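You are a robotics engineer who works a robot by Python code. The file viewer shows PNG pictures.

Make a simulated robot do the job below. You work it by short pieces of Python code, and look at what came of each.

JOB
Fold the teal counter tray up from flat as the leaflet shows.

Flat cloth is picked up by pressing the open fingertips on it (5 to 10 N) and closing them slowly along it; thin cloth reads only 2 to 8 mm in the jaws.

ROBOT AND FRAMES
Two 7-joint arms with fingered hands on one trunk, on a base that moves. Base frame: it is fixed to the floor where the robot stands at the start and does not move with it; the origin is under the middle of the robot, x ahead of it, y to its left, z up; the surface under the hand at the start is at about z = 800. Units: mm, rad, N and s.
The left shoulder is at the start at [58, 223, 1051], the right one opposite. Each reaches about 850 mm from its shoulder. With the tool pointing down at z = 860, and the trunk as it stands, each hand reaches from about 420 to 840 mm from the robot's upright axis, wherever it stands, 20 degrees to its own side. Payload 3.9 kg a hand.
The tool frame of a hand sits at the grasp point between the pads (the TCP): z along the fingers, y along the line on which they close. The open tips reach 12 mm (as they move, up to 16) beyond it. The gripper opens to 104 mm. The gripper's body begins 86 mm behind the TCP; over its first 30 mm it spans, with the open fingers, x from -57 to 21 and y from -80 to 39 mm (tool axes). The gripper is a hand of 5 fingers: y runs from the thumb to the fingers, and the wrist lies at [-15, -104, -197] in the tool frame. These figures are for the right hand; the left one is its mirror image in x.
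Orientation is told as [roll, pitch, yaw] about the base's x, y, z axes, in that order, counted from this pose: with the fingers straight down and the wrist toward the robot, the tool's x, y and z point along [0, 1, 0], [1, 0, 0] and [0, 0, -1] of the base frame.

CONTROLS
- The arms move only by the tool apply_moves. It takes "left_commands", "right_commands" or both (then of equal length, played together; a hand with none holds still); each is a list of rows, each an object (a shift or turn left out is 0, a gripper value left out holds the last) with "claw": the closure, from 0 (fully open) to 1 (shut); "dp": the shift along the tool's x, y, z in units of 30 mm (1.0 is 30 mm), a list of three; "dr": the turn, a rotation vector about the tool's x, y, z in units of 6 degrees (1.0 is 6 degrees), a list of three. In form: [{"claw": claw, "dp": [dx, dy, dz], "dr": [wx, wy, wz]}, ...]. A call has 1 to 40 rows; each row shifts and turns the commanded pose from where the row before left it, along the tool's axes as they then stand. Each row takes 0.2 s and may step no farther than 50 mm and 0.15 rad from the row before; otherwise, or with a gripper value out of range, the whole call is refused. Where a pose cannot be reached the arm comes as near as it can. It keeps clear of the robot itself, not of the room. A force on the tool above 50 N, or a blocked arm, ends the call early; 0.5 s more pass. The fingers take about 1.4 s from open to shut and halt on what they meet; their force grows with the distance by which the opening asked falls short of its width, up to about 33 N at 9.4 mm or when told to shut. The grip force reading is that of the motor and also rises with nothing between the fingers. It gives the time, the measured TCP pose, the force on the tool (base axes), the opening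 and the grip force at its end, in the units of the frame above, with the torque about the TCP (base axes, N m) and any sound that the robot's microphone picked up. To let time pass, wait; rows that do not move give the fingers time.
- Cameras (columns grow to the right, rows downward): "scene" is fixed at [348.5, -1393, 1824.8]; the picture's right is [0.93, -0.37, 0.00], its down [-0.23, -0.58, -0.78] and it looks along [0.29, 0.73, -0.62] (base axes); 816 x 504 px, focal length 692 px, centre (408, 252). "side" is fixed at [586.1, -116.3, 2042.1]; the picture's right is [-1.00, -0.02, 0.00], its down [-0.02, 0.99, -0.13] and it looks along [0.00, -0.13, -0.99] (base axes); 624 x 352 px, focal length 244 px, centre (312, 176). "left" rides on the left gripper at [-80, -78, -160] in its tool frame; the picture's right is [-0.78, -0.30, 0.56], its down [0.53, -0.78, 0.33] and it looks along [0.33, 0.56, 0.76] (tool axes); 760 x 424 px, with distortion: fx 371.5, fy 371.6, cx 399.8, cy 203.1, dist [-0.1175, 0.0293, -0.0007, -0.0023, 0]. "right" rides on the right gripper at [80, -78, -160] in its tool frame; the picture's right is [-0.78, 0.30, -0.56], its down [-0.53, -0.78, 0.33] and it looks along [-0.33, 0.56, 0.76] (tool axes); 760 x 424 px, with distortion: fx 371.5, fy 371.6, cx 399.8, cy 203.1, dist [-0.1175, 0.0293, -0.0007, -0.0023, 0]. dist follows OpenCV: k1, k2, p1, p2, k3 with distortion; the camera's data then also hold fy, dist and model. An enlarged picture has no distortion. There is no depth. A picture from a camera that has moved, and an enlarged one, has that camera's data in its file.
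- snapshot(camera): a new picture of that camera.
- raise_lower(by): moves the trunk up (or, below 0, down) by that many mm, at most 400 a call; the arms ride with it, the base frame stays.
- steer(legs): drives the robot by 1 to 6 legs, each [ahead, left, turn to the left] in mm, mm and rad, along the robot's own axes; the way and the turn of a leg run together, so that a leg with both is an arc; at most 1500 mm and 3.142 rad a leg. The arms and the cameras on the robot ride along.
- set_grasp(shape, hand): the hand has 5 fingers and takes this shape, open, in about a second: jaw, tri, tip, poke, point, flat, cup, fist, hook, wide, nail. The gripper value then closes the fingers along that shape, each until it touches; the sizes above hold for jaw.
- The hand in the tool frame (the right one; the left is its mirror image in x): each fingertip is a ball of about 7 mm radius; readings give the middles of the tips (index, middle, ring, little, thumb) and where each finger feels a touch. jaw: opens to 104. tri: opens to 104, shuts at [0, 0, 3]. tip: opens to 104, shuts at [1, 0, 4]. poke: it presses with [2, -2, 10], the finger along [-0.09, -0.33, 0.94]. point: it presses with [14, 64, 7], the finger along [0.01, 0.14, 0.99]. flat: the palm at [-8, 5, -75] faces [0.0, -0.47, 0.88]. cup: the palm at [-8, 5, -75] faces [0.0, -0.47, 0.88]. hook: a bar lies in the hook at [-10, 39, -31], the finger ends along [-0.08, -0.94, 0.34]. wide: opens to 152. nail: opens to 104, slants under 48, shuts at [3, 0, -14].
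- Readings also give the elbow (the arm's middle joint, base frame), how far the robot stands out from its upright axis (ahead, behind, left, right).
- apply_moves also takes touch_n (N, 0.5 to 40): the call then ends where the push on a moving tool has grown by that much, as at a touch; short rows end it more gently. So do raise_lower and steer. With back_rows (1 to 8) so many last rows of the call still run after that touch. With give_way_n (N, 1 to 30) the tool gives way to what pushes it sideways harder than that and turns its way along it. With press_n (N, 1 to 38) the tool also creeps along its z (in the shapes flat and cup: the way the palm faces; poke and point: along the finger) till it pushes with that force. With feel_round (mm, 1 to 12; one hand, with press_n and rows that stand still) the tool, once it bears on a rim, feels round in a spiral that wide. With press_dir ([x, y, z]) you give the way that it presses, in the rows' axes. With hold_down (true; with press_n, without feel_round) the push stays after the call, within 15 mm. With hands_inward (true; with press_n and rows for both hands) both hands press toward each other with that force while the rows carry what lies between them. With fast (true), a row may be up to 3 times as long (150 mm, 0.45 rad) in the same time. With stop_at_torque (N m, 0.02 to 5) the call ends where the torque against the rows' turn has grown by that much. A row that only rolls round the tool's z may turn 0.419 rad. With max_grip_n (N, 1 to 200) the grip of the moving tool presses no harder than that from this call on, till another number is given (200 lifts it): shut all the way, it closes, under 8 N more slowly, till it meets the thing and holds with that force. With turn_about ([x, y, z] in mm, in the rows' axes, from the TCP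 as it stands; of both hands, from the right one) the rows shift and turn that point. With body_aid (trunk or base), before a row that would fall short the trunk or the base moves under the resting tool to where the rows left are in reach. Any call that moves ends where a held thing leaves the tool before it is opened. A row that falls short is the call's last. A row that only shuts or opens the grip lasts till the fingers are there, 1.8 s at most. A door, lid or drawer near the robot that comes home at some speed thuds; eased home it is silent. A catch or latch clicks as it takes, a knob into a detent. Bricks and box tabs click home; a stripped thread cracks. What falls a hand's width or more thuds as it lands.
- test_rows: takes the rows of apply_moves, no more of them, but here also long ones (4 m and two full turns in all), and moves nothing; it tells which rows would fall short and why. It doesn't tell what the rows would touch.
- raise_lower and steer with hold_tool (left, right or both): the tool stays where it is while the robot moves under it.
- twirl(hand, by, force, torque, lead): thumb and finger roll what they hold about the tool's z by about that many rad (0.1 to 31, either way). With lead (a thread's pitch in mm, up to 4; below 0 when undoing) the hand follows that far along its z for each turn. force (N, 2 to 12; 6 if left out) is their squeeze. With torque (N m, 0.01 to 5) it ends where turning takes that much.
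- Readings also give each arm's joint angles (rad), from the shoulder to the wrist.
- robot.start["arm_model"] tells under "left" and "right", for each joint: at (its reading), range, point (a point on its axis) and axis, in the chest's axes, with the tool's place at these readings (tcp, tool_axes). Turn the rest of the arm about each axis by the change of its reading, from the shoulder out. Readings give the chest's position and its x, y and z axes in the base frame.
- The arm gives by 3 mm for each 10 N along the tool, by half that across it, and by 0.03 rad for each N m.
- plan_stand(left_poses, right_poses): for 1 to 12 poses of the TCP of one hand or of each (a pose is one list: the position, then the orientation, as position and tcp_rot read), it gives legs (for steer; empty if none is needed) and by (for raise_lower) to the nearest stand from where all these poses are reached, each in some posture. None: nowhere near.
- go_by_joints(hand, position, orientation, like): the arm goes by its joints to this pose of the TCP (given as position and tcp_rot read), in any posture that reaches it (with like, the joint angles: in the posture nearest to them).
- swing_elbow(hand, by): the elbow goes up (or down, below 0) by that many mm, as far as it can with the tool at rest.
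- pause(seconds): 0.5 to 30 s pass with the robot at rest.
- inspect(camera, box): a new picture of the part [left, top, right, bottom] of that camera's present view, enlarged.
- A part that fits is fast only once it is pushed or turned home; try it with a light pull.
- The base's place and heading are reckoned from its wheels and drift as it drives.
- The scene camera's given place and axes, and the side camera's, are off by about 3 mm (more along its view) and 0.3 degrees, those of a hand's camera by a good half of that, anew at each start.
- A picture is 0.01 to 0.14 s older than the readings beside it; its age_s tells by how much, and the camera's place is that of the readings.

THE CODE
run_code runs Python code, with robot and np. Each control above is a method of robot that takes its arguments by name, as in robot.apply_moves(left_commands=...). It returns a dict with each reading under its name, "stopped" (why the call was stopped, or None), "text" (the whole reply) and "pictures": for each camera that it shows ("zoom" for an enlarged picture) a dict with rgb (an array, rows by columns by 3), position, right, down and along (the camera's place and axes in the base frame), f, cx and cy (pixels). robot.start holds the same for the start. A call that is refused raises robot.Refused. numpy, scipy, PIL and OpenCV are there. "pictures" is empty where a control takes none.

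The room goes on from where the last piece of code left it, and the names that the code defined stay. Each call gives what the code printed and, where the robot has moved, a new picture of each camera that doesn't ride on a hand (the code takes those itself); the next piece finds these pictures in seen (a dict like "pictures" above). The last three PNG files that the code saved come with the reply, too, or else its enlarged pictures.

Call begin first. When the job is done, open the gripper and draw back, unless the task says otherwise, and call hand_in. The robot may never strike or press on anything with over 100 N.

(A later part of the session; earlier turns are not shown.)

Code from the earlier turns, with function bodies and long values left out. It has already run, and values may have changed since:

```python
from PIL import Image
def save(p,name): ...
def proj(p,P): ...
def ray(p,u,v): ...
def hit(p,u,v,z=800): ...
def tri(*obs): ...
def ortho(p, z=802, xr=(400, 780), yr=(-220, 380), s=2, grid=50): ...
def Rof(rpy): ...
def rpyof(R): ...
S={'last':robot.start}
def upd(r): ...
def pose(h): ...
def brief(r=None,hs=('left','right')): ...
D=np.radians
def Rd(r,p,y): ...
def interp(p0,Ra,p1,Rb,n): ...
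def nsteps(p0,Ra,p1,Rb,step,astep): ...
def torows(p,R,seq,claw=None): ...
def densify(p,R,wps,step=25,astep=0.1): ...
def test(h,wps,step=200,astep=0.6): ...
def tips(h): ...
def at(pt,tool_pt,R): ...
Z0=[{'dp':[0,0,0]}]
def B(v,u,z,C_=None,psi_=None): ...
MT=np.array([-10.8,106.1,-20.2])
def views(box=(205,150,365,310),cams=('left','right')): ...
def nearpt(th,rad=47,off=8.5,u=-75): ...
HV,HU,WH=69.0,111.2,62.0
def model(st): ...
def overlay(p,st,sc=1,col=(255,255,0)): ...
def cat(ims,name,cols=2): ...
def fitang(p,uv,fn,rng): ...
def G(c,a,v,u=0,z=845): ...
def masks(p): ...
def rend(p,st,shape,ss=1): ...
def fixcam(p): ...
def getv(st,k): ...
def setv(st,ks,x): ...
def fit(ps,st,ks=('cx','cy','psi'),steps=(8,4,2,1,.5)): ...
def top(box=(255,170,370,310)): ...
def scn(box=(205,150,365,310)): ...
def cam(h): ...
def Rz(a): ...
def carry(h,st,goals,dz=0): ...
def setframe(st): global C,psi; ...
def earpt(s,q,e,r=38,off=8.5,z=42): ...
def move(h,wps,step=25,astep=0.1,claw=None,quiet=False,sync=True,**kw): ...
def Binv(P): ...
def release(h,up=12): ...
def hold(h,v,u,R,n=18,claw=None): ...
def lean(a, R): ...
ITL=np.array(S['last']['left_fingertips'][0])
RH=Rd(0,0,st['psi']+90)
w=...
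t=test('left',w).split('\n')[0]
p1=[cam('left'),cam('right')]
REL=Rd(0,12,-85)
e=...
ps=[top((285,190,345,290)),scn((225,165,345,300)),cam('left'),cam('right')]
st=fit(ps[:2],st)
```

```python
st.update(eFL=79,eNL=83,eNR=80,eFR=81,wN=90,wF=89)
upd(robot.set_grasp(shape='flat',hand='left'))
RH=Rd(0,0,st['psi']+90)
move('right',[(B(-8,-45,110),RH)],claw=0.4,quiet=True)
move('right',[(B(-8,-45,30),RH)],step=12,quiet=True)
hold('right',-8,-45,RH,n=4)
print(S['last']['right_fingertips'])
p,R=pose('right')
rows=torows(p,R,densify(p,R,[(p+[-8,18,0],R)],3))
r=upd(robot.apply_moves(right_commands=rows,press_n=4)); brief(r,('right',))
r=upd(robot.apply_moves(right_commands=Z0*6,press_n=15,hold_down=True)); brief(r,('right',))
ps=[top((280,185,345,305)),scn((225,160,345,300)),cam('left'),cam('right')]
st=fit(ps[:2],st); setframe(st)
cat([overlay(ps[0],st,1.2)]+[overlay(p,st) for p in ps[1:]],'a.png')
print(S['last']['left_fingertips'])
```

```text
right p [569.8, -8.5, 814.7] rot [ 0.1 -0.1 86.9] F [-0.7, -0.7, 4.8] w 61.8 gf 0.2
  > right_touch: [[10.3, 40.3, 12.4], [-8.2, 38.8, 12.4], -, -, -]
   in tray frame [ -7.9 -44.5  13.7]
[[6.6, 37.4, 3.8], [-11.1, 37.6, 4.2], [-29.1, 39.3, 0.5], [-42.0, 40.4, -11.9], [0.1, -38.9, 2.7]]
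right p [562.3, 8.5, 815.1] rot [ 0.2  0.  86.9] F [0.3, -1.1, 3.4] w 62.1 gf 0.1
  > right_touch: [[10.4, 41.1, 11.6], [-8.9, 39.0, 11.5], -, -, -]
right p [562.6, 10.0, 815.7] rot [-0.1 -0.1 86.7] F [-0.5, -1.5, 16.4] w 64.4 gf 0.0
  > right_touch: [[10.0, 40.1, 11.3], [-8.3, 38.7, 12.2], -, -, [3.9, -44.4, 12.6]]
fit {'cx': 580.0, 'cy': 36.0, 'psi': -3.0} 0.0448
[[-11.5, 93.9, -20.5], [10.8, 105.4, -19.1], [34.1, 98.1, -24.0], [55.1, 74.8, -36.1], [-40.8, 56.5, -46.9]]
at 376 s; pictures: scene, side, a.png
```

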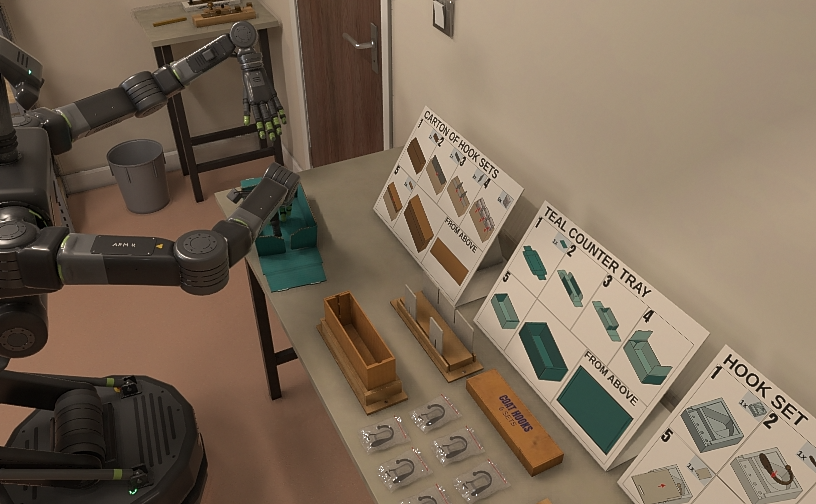

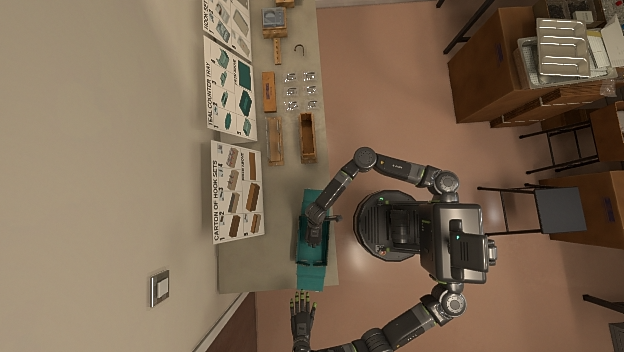

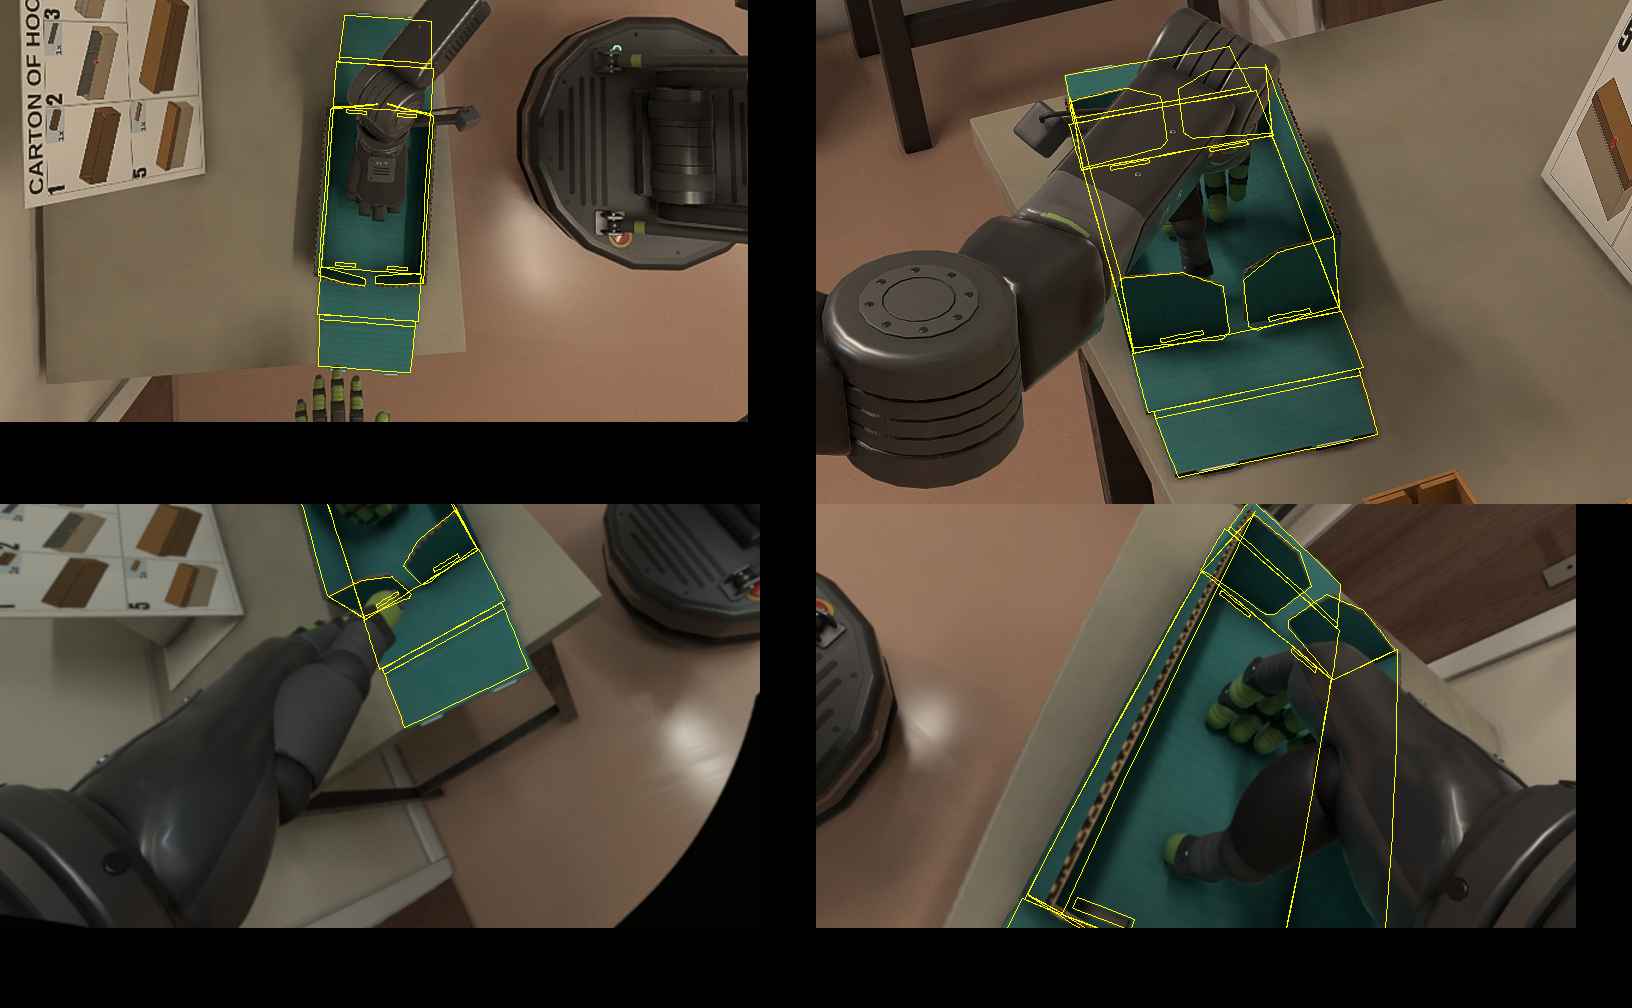

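```python
MTL=np.array([10.8,105.8,-19.6])
def endpt(q,th,rad=116,off=9,v=-10):
    t=D(th); return B(v,q*(HU+rad*np.cos(t)+off*np.sin(t)),rad*np.sin(t)-off*np.cos(t))
RF=Rd(0,-10,-72)
w=[(at(B(-10,275,80),MTL,RF),RF),(at(B(-10,270,-22),MTL,RF),RF),(at(B(-10,240,-22),MTL,RF),RF)]+[(at(endpt(1,t),MTL,RF),RF) for t in (10,45,90)]
print(test('left',w).split('\n')[0])
p=cam('left'); 
o=ortho(p,800,(430,720),(130,330),3,20); o.save('b.png')
move('left',w[:1],quiet=True); move('left',w[1:2],step=10)
print(Binv(tips('left')))
ps=[top((280,250,345,320)),cam('left')]
cat([overlay(p,st) for p in ps],'a.png')
```

```text
every row is in reach
left p [541.0, 396.9, 740.9] rot [  0.3 -10.  -72.4] F [-0.3, 0.0, 0.1] w 0.0 gf 0.2
  > right_touch: [[9.7, 39.6, 11.9], [-7.7, 36.8, 12.0], -, -, [3.3, -42.7, 12.3]]
   err [-1.7 -1.8 -0.4] 0.5
[[-37.4 271.  -23.7]
 [-12.4 268.1 -23. ]
 [  6.5 283.8 -19.3]
 [ 17.3 314.7 -11.3]
 [-79.5 299.4  -4.4]]
at 381 s; pictures: scene, side, b.png, a.png
```

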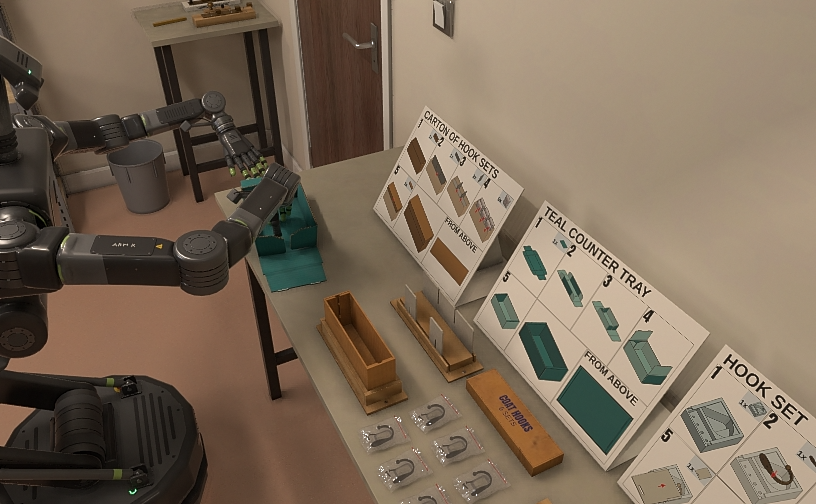

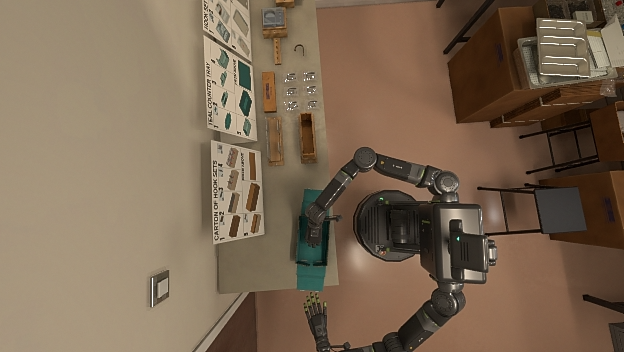

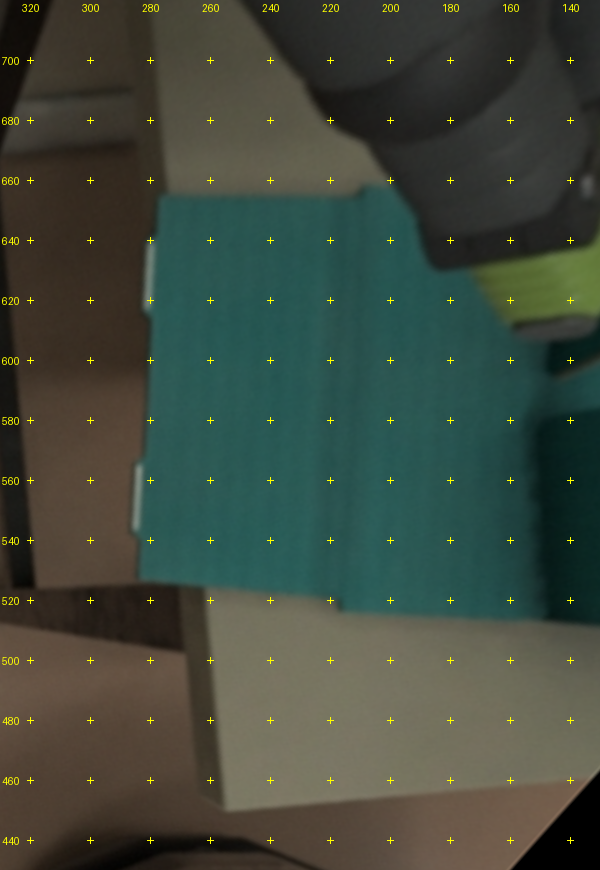

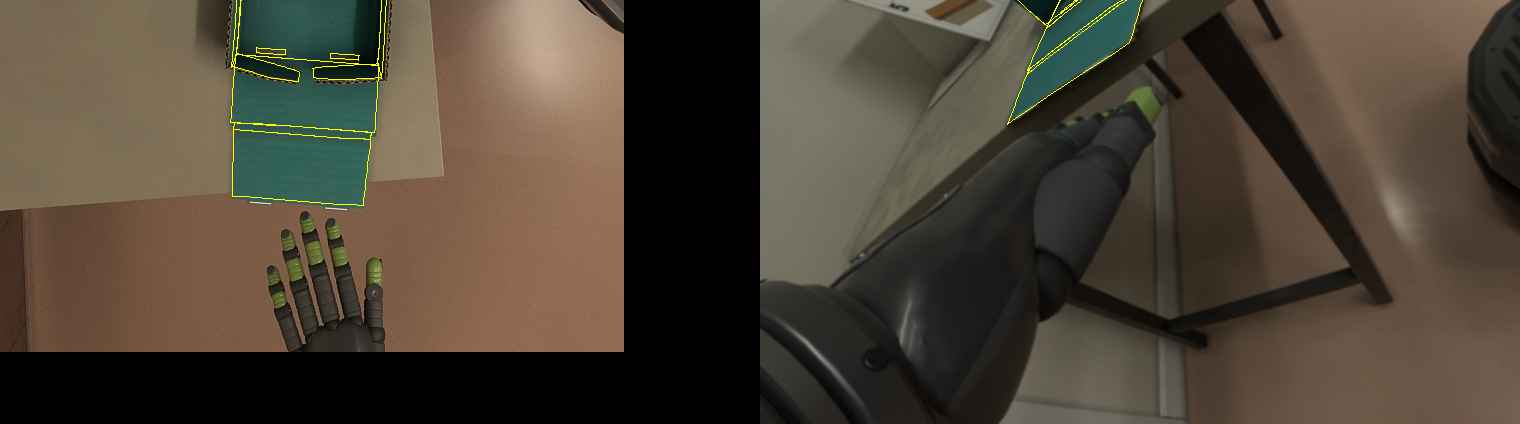

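```python
r=move('left',[(at(B(-14,242,-17),MTL,RF),RF)],step=2,touch_n=2.5)
print(Binv(tips('left'))[:2])
r=move('left',[(at(B(-14,242,-4),MTL,RF),RF),(at(B(-14,240,6),MTL,RF),RF),(at(B(-14,236,12),MTL,RF),RF)],step=3,touch_n=5)
ps=[top((280,250,345,320)),cam('left'),cam('right')]
cat([overlay(p,dict(st,L=[10,0,0])) for p in ps[1:]],'a.png')
```

```text
left p [537.6, 371.2, 748.3] rot [  0.  -10.3 -71.8] F [0.2, -0.4, 0.1] w 0.0 gf 0.0
  > right_touch: [-, [-7.3, 38.0, 12.2], -, -, [3.6, -43.8, 11.8]]
   err [0.3 0.3 2. ] 0.3
[[-38.6 245.6 -15.7]
 [-13.6 242.9 -15. ]]
left p [536.9, 365.8, 775.6] rot [ -0.2  -9.9 -71.8] F [0.2, 0.5, 0.5] w 0.0 gf 0.1
  > left_touch: [-, [8.2, 100.5, -35.0], -, -, -]
  > right_touch: [-, [-8.2, 37.7, 12.1], -, -, [3.5, -43.5, 10.8]]
   err [-0.1  0.9  0.3] 0.3
at 387 s; pictures: scene, side, a.png
```

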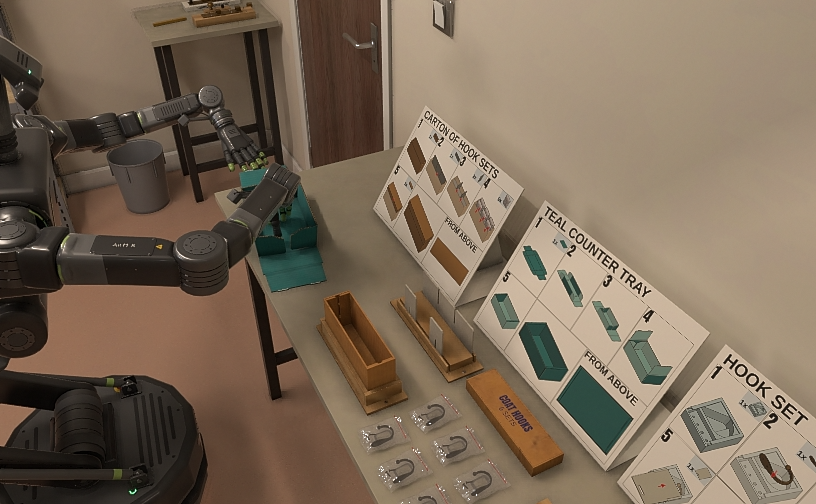

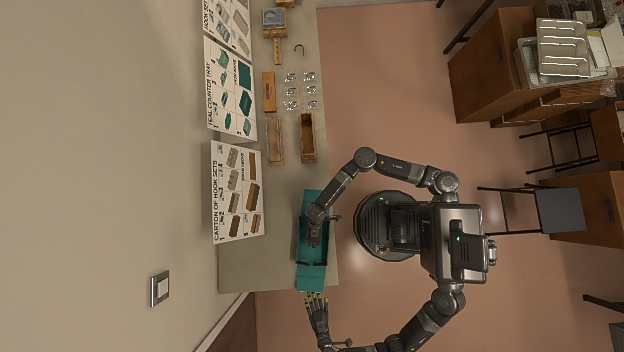

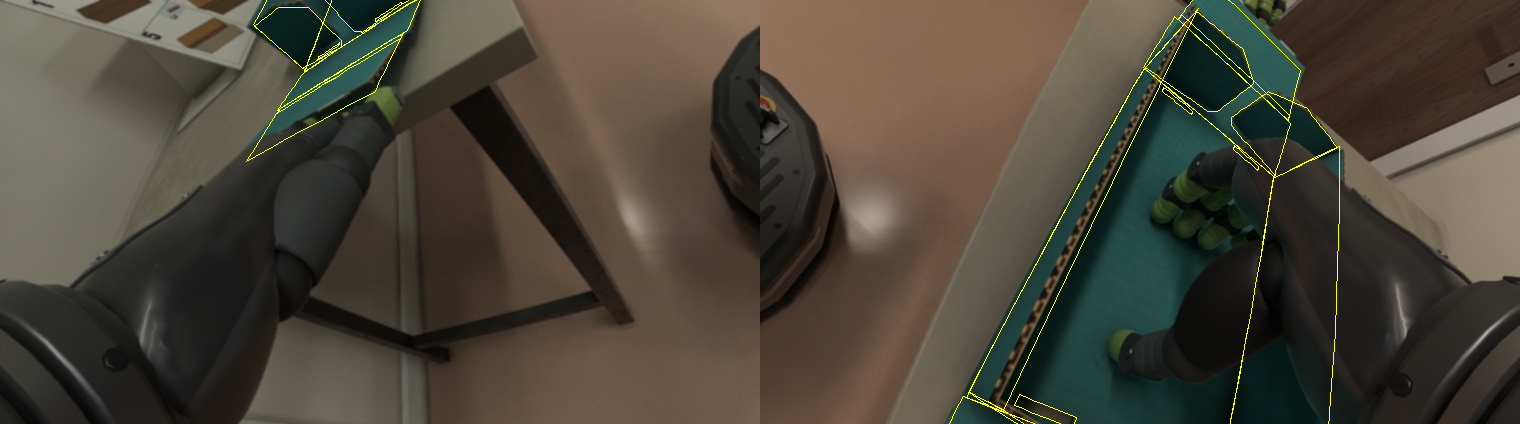

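```python
for th,rad in ((14,120),(25,114),(38,100),(50,75),(60,55)):
    r=move('left',[(at(endpt(1,th,rad,v=-10),MTL,RF),RF)],step=5,touch_n=6,sync=False)
    if r['stopped']: break
ps=[top((280,220,345,300)),scn((225,145,325,235)),cam('left'),cam('right')]
s1=dict(st,L=[th,0,0])
cat([overlay(ps[0],s1,1.2)]+[overlay(p,s1) for p in ps[1:]],'a.png')
```

```text
left p [540.4, 358.7, 783.4] rot [ -0.2  -9.7 -72.1] F [-0.1, 1.3, 0.1] w 0.0 gf 0.2
  > left_touch: [-, [8.2, 98.7, -40.1], -, -, -]
  > right_touch: [-, [-8.2, 39.5, 11.8], -, -, [4.2, -44.6, 11.1]]
   err [-0.2  0.2 -0.2] 0.4
left p [542.5, 347.0, 803.3] rot [ -0.2  -9.7 -72. ] F [0.1, 1.5, 0.2] w 0.0 gf 0.0
  > left_touch: [-, [7.5, 96.7, -41.8], -, -, -]
  > right_touch: [-, [-8.5, 37.9, 11.4], -, -, [4.0, -44.6, 11.3]]
   err [ 2.5 -0.1 -0. ] 0.4
left p [539.4, 325.6, 817.9] rot [ -0.2  -9.7 -71.9] F [0.6, 2.2, -0.3] w 0.0 gf 0.1
  > left_touch: [-, [6.8, 113.2, -17.6], -, -, -]
  > right_touch: [[10.2, 40.8, 11.5], [-8.8, 38.1, 12.0], -, -, [4.8, -44.8, 10.5]]
   err [0.6 1.3 0.1] 0.4
left p [537.9, 296.9, 816.2] rot [ -0.2 -10.1 -71.8] F [-0.5, 3.0, 0.4] w 0.0 gf 0.2
  > left_touch: [-, [6.7, 115.8, -20.5], -, -, -]
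  > right_touch: [-, [-8.0, 37.7, 11.3], -, -, [3.9, -44.1, 12.1]]
   err [0.6 1.8 1.2] 0.3
left p [538.1, 276.1, 806.3] rot [ -0.2  -9.7 -72.1] F [0.1, 1.8, -0.4] w 0.0 gf 0.1
  > left_touch: [[-14.4, 101.1, -21.4], [6.9, 112.4, -15.5], -, -, -]
  > right_touch: [-, [-8.7, 36.8, 12.5], -, -, [4.5, -42.3, 11.1]]
   err [ 1.8  0.8 -0.2] 0.3
at 395 s; pictures: scene, side, a.png
```

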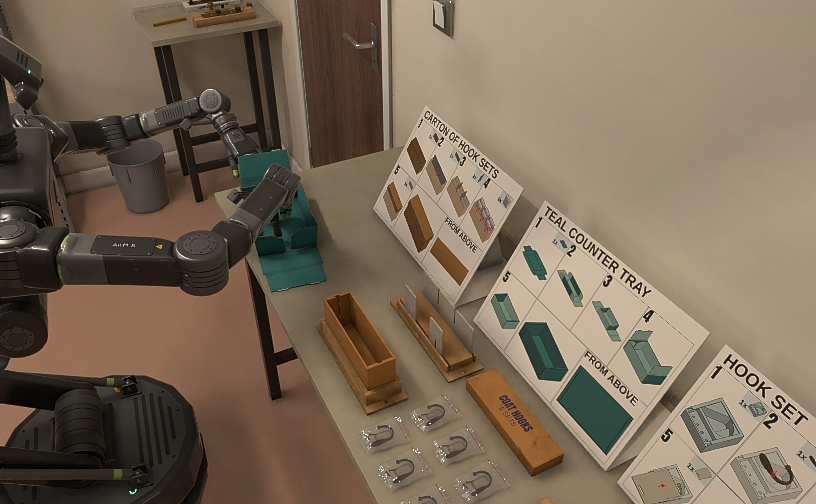

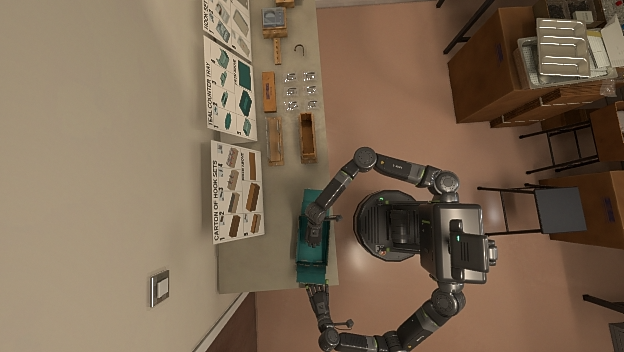

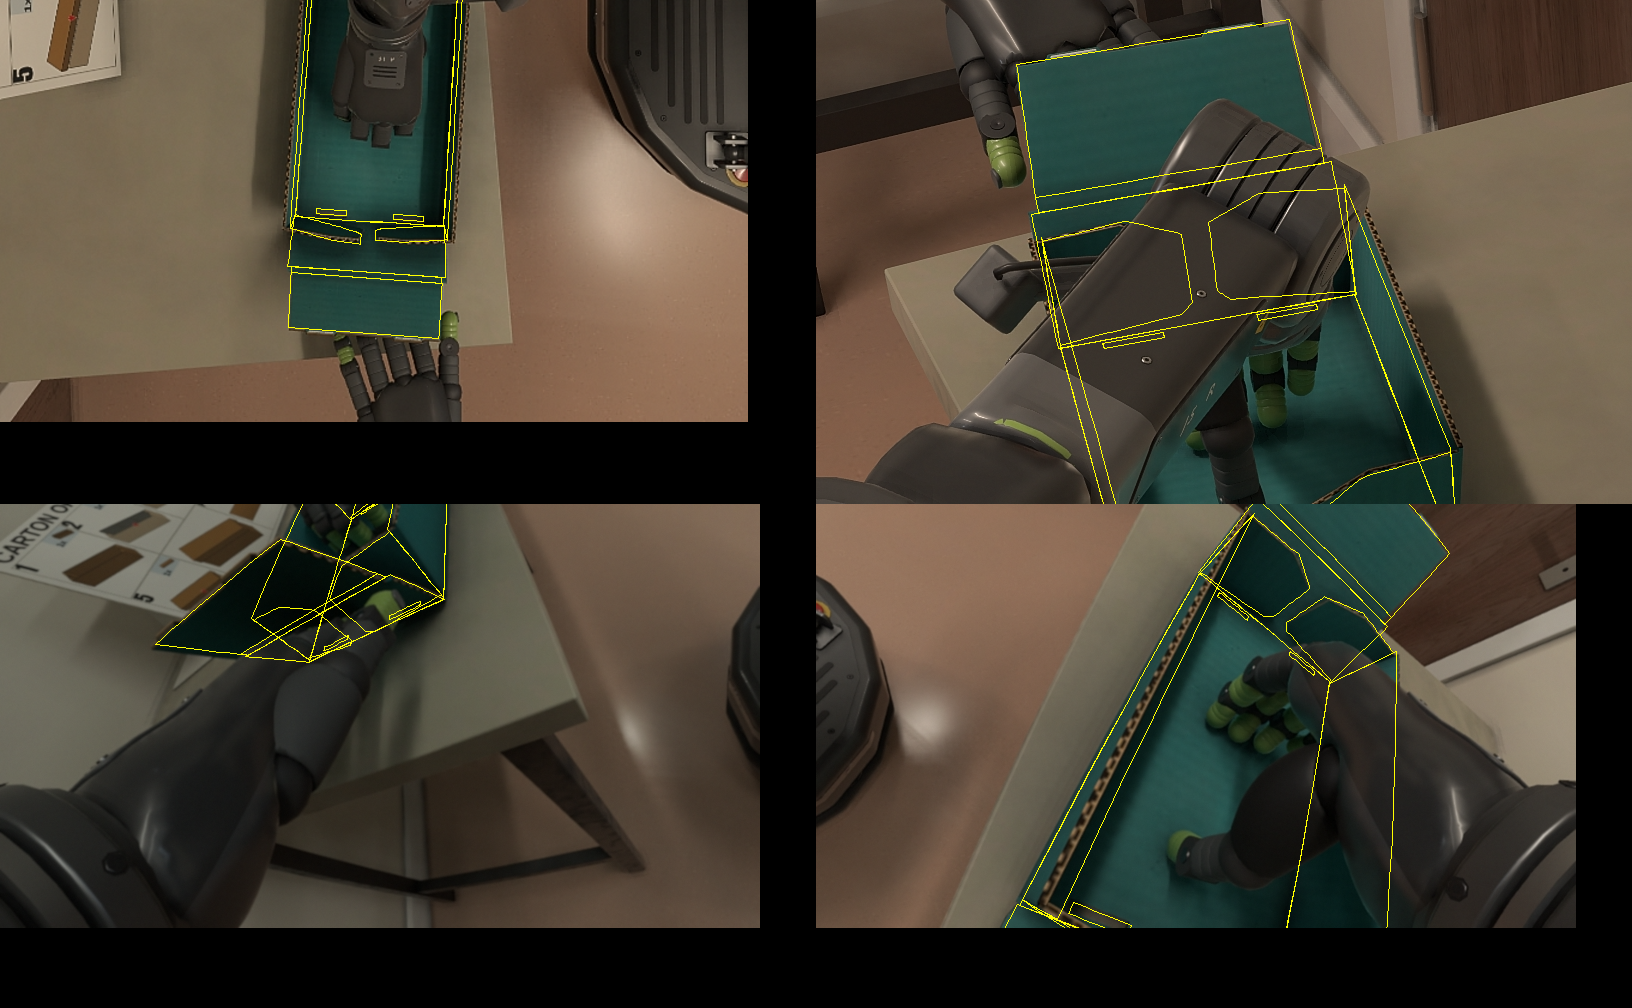

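```python
for th,rad in ((70,52),(80,52),(86,52),(91,52)):
    r=move('left',[(at(endpt(1,th,rad,v=-5),MTL,RF),RF)],step=2,touch_n=4,sync=False)
    print(Binv(tips('left'))[1])
    if r['stopped']: break
ps=[top((280,220,345,300)),scn((225,145,325,235)),cam('left'),cam('right')]
s1=dict(st,L=[90,0,0],eFL=90,eNL=90)
cat([Image.fromarray(ps[0]['rgb']).resize((749,422))]+[overlay(p,s1) for p in ps[1:]],'a.png')
```

```text
left p [541.4, 266.3, 808.8] rot [ -0.1  -9.9 -72.2] F [0.2, 1.6, -0.4] w 96.0 gf 0.1
  > left_touch: [[-15.9, 105.2, -26.4], -, -, -, -]
  > right_touch: [-, [-8.2, 37.1, 12.3], -, -, [3.4, -41.5, 12.1]]
   err [ 0.6  0.3 -0.3] 0.3
[ -4.8 136.5  45.7]
left p [540.5, 259.0, 812.6] rot [ -0.2  -9.7 -72.1] F [0.4, 1.5, -0.6] w 0.0 gf 0.2
  > left_touch: [-, [6.8, 113.0, -17.3], -, -, -]
  > right_touch: [-, [-8.1, 37.7, 12.4], -, -, [3.5, -45.5, 11.0]]
   err [ 0.2  1.3 -0.4] 0.3
[ -5.6 131.   46.8]
left p [539.7, 253.7, 813.8] rot [ -0.2  -9.7 -71.8] F [-0.6, 3.6, -0.8] w 0.0 gf 0.1
  > left_touch: [-, [5.7, 113.1, -18.3], -, -, -]
  > right_touch: [-, [-8.9, 37.5, 12.0], -, -, [4.5, -45.1, 11.6]]
   err [-0.4  1.3 -0.8] 0.4
[ -4.7 126.2  49.7]
left p [539.9, 252.9, 815.2] rot [ -0.3  -9.8 -71.8] F [1.3, 4.3, -0.5] w 0.0 gf 0.0
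STOPPED stopped in row 3 (left hand): the force on the tool changed by as much as was asked; the commanded pose now lies on the row's line, as far along as the tool got
  > left_touch: [-, [7.0, 113.2, -17.6], -, -, -]
  > right_touch: [[9.3, 40.7, 12.1], [-8.2, 38.4, 11.5], -, -, [3.1, -43.6, 10.9]]
   err [ 0.1  5.  -0.3] 0.4
[ -4.8 125.2  48.5]
at 400 s; pictures: scene, side, a.png
```

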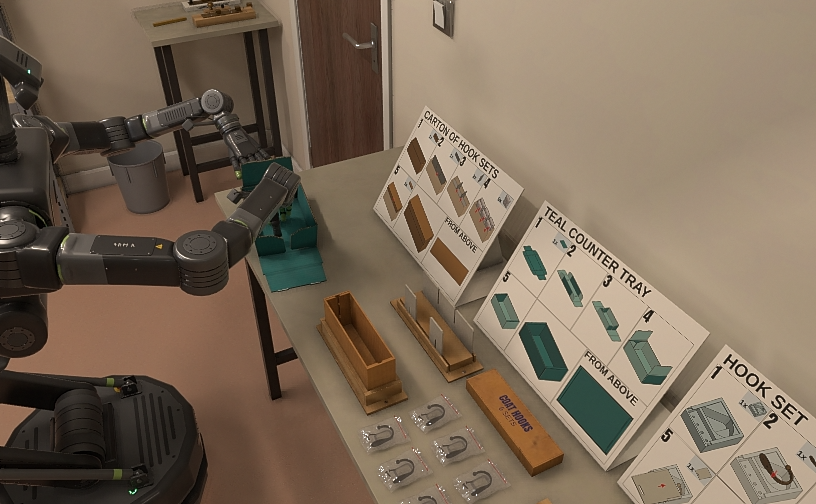

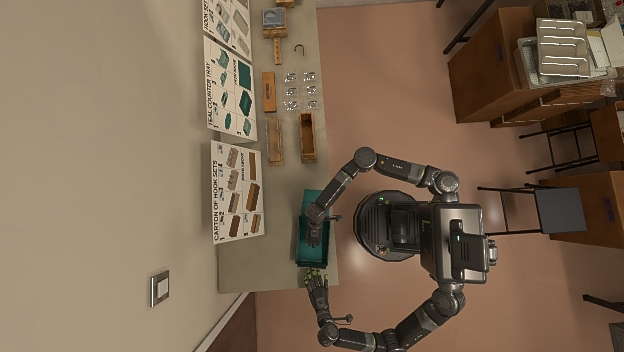

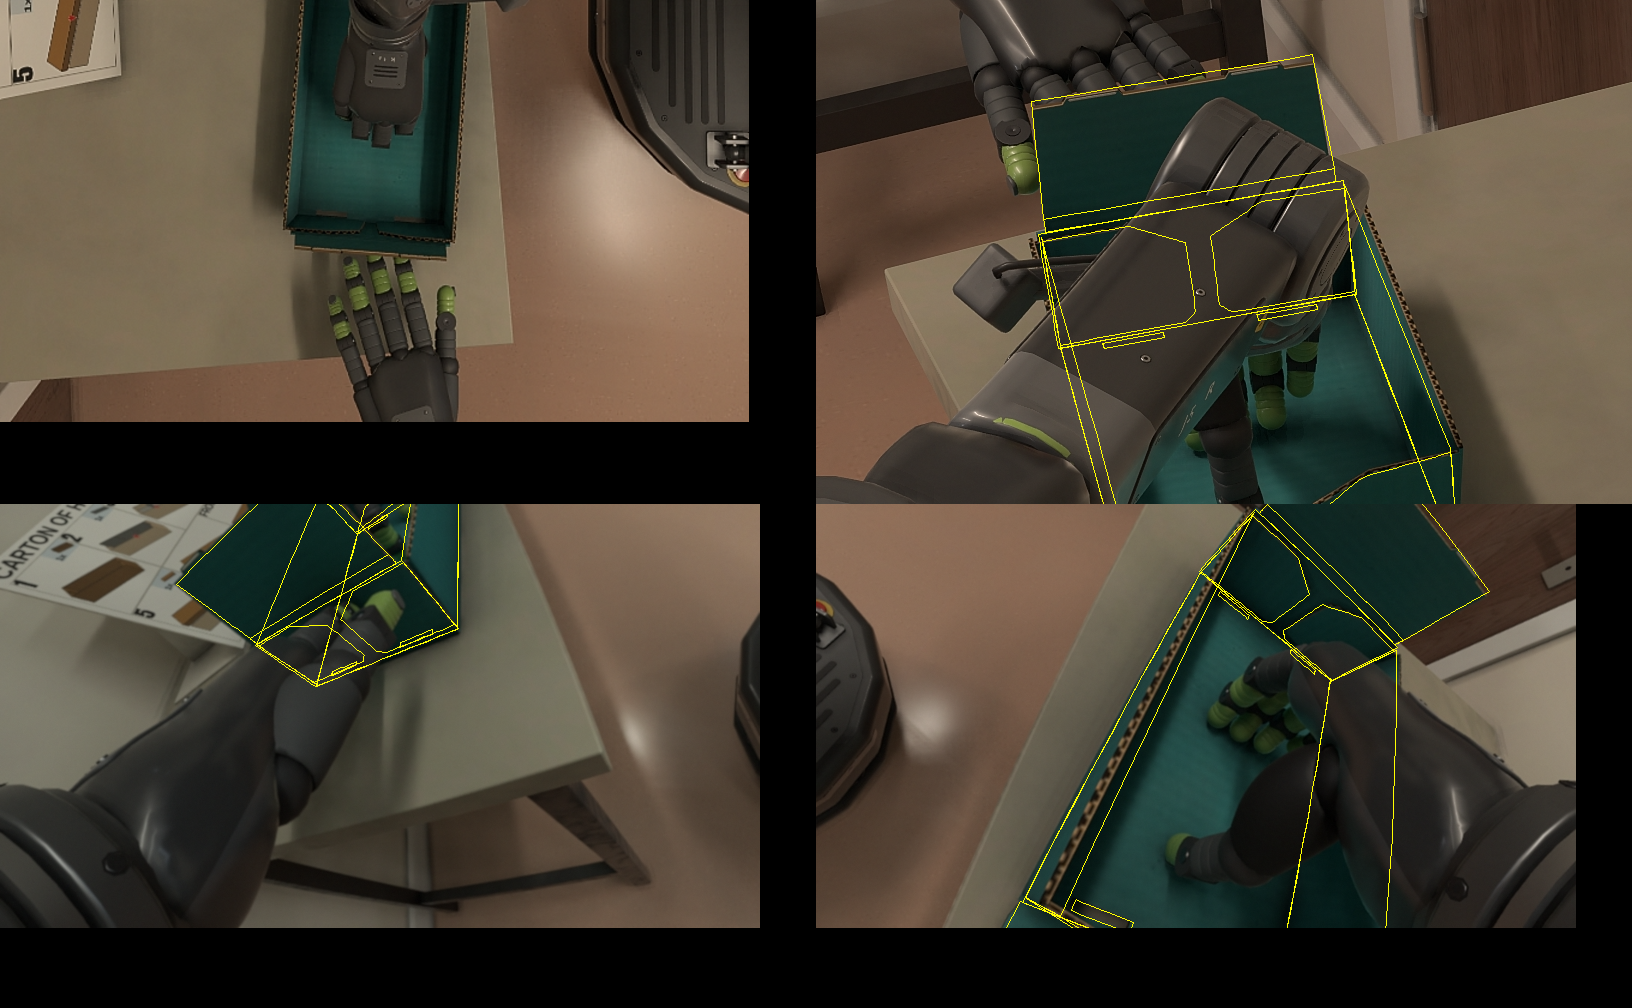

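```python
move('left',[(at(endpt(1,th,52,v=-5),MTL,RF),RF) for th in (75,60)]+[(at(B(-5,200,38),MTL,RF),RF),(at(B(-5,270,70),MTL,RF),RF),(at(B(-5,280,170),MTL,RF),RF)],step=10,quiet=True)
release('right')
move('right',[(B(-15,-30,115),RH)],quiet=True)
upd(robot.set_grasp(shape='jaw',hand='left'))
ps=[top((280,185,345,305)),scn((225,145,345,300)),cam('left')]
st=dict(st,L=[58,0,0])
st=fit([ps[0],ps[1]],st,('cx','cy','psi','L0')); setframe(st)
Rg=Rd(0,0,st['psi']+7)
g=B(-70,8,45)
move('right',[(g+[0,0,70],Rg)],claw=0.5,quiet=True)
move('right',[(g,Rg)],step=8)
r=upd(robot.apply_moves(right_commands=[{'claw':1.0}]+Z0*2,max_grip_n=8)); brief(r,('right',))
ps2=[top((280,185,345,305)),scn((225,145,345,300))]
s0=st
st=fit(ps2,st); setframe(st)
cat([overlay(ps[2],s0),overlay(ps2[1],st)],'a.png')
w=carry('right',st,[(560,40,-15),(548,40,-30)],dz=1)
print(test('right',w).split('\n')[0])
```

```text
fit {'cx': 579.5, 'cy': 34.5, 'psi': -3.2, 'L0': 60.2} 0.0625
right p [510.7, 45.6, 845.5] rot [0.1 0.2 3.9] F [0.6, 0.3, 0.5] w 51.0 gf 0.0
   err [ 0.6 -0.8 -0.5] 0.2
right p [508.6, 43.7, 844.8] rot [0.  0.2 3.9] F [-0.2, -0.2, 0.5] w 0.1 gf 8.5
  > right_touch: [[6.7, -0.9, 5.3], [-11.0, -2.9, 3.9], [-27.0, -5.4, 0.2], -, [-1.2, -4.9, 2.2]]
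fit {'cx': 580.0, 'cy': 34.5, 'psi': -3.2} 0.0236
every row is in reach
at 418 s; pictures: scene, side, a.png
```

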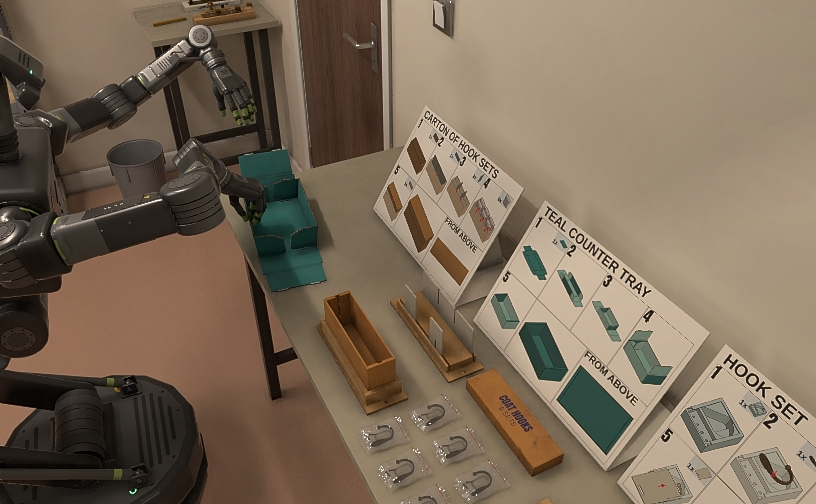

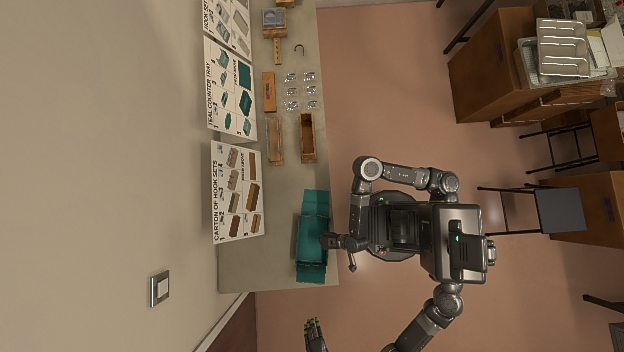

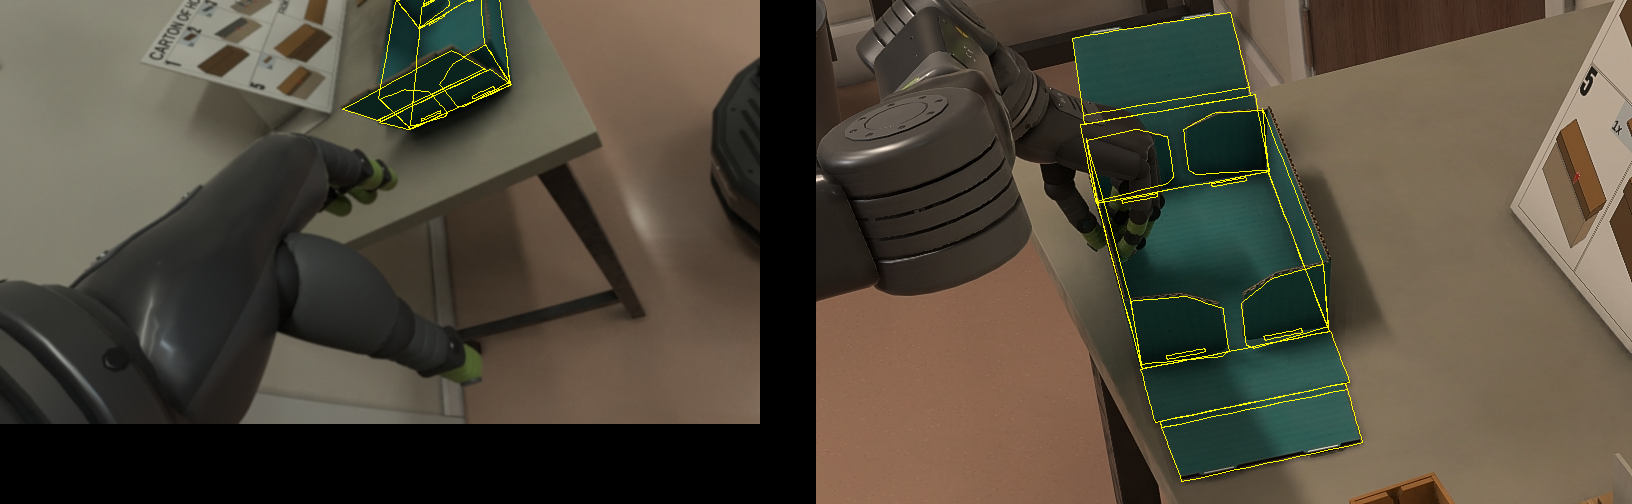

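```python
w=carry('right',st,[(565,40,-15),(552,45,-29)],dz=1)
move('right',w,step=8,astep=0.05)
r=upd(robot.apply_moves(right_commands=[{'claw':0.55}]+Z0))
p,R=pose('right')
move('right',[(p+[0,0,100],R),([420,-200,960],Rd(0,0,40))],quiet=True)
upd(robot.set_grasp(shape='flat',hand='right'))
ps=[top((270,175,360,305)),scn((205,145,345,300))]
st=fit(ps,dict(st,cx=552,cy=45,psi=-29)); setframe(st)
RL=Rd(0,0,st['psi']-80)
print(test('left',[(B(0,10,170),RL),(B(0,10,12),RL)]).split('\n')[0])
RF=Rd(0,0,st['psi']+80)
w=[(at(B(-10,-275,80),MT,RF),RF),(at(B(-10,-270,-22),MT,RF),RF),(at(B(-10,-230,-22),MT,RF),RF)]+[(at(endpt(-1,t),MT,RF),RF) for t in (10,45,90)]
print(test('right',w).split('\n')[0])
print([B(-10,u,0).round() for u in (-242,-230)])
cat([overlay(p,st) for p in ps],'a.png')
```

```text
right p [493.6, 84.8, 844.7] rot [ -0.2   0.3 -21.8] F [0.2, 0.3, 0.6] w 0.1 gf 7.6
  > right_touch: [[6.1, -0.6, 4.8], [-11.6, -3.2, 4.4], [-26.1, -5.4, 0.3], -, [0.0, -4.6, 3.0]]
   err [ 1.9  0.4 -1.1] 0.3
fit {'cx': 551.5, 'cy': 49.0, 'psi': -29.2} 0.0191
every row is in reach
every row is in reach
[array([ 425., -157.,  801.]), array([ 431., -147.,  801.])]
at 427 s; pictures: scene, side, a.png
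```

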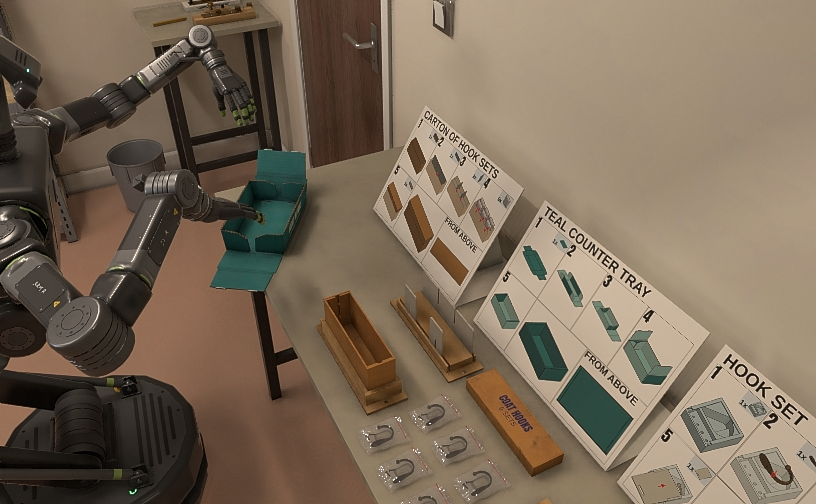

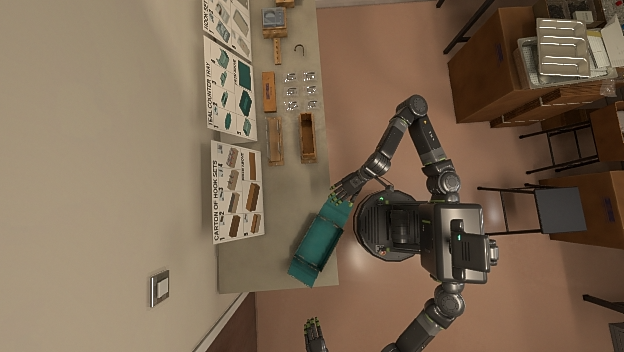

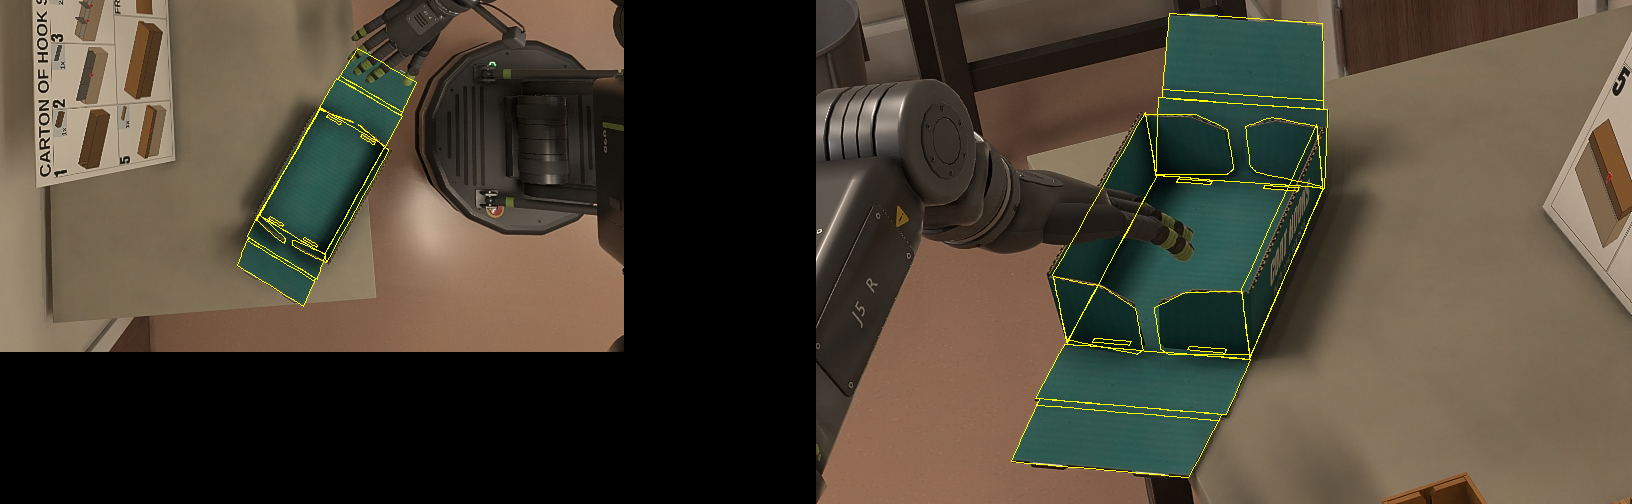

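```python
move('right',[(at(B(-10,-285,100),MT,RF),RF)],quiet=True)
move('left',[(B(0,120,200),RL),(B(0,10,160),RL)],claw=0.4,quiet=True)
move('left',[(B(0,10,30),RL)],step=12,quiet=True)
hold('left',0,10,RL,n=17)
move('right',[(at(B(-10,-268,-24),MT,RF),RF)],step=12,quiet=True)
move('right',[(at(B(-10,-230,-24),MT,RF),RF)],step=5,touch_n=4)
for th,rad in ((0,120),(12,119),(25,114),(38,100),(50,75),(60,55)):
    r=move('right',[(at(endpt(-1,th,rad,v=-5),MT,RF),RF)],step=5,touch_n=6,sync=False)
    if r['stopped']: break
ps=[top((270,175,360,305)),scn((205,145,345,300)),cam('left'),cam('right')]
s1=dict(st,R=[th,0,0])
cat([overlay(ps[0],s1,1.2)]+[overlay(p,s1) for p in ps[1:]],'a.png')
```

```text
left p [555.1, 56.3, 815.0] rot [   0.5   -0.3 -109.1] F [-0.3, 3.9, 17.6] w 61.8 gf 0.0
  > left_touch: [[-9.8, 40.5, 12.3], [8.2, 36.6, 11.8], -, -, [-3.4, -44.1, 10.7]]
   in tray frame [-0.4  8.1 14. ]
right p [355.7, -223.1, 758.5] rot [ 0.1 -0.1 50.8] F [-0.2, 0.3, -0.7] w 0.2 gf 0.1
  > left_touch: [[-9.4, 40.7, 12.4], [7.9, 38.3, 11.5], -, -, [-3.9, -44.0, 11.3]]
   err [ 0.6 -0.8  1.7] 0.1
right p [359.2, -226.7, 773.9] rot [-0.1 -0.1 50.8] F [-1.6, -1.2, -0.7] w 0.2 gf 0.1
  > left_touch: [-, [7.6, 37.8, 11.5], -, -, [-4.0, -43.8, 11.8]]
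  > right_touch: [[13.1, 87.1, -43.5], -, -, -, -]
   err [ 0.3 -0.9  2.1] 0.1
right p [360.2, -225.0, 798.0] rot [-0.1  0.1 50.8] F [-1.2, 0.2, -1.2] w 0.2 gf 0.0
  > left_touch: [[-10.3, 39.6, 10.6], -, -, -, [-3.9, -42.8, 11.2]]
  > right_touch: [[13.1, 91.2, -41.5], -, -, -, -]
   err [ 0.4 -0.7  1.3] 0.1
right p [365.2, -214.4, 821.8] rot [ 0.1  0.1 50.8] F [0.2, -0.4, -0.4] w 0.2 gf 0.0
  > left_touch: [[-10.5, 39.3, 10.7], -, -, -, [-4.2, -42.9, 11.2]]
  > right_touch: [-, [-9.2, 96.4, -39.8], -, -, -]
   err [0.  0.1 1. ] 0.1
right p [376.3, -196.4, 837.0] rot [ 0.1 -0.1 50.8] F [-0.6, -1.3, -0.7] w 0.2 gf 0.1
  > left_touch: [[-10.4, 38.5, 11.2], -, -, -, [-4.0, -44.2, 10.9]]
  > right_touch: [-, [-7.2, 109.2, -25.3], -, -, -]
   err [-0.  -1.8  1.7] 0.1
right p [390.6, -171.4, 833.0] rot [ 0.1 -0.1 50.6] F [-1.2, -1.3, -0.2] w 0.2 gf 0.1
  > left_touch: [[-9.8, 38.5, 10.2], -, -, -, [-4.2, -44.4, 11.6]]
  > right_touch: [-, [-6.6, 110.5, -25.6], -, -, -]
   err [ 0.  -2.3  0.5] 0.2
right p [399.9, -153.7, 824.7] rot [ 0.1 -0.1 50.6] F [-1.7, -2.5, -0.7] w 0.2 gf 0.0
  > left_touch: [[-10.4, 39.0, 11.2], -, -, -, [-3.7, -43.1, 11.0]]
  > right_touch: [-, [-7.1, 114.2, -19.2], -, -, -]
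   err [-0.3 -1.9  0.8] 0.2
at 456 s; pictures: scene, side, a.png
```

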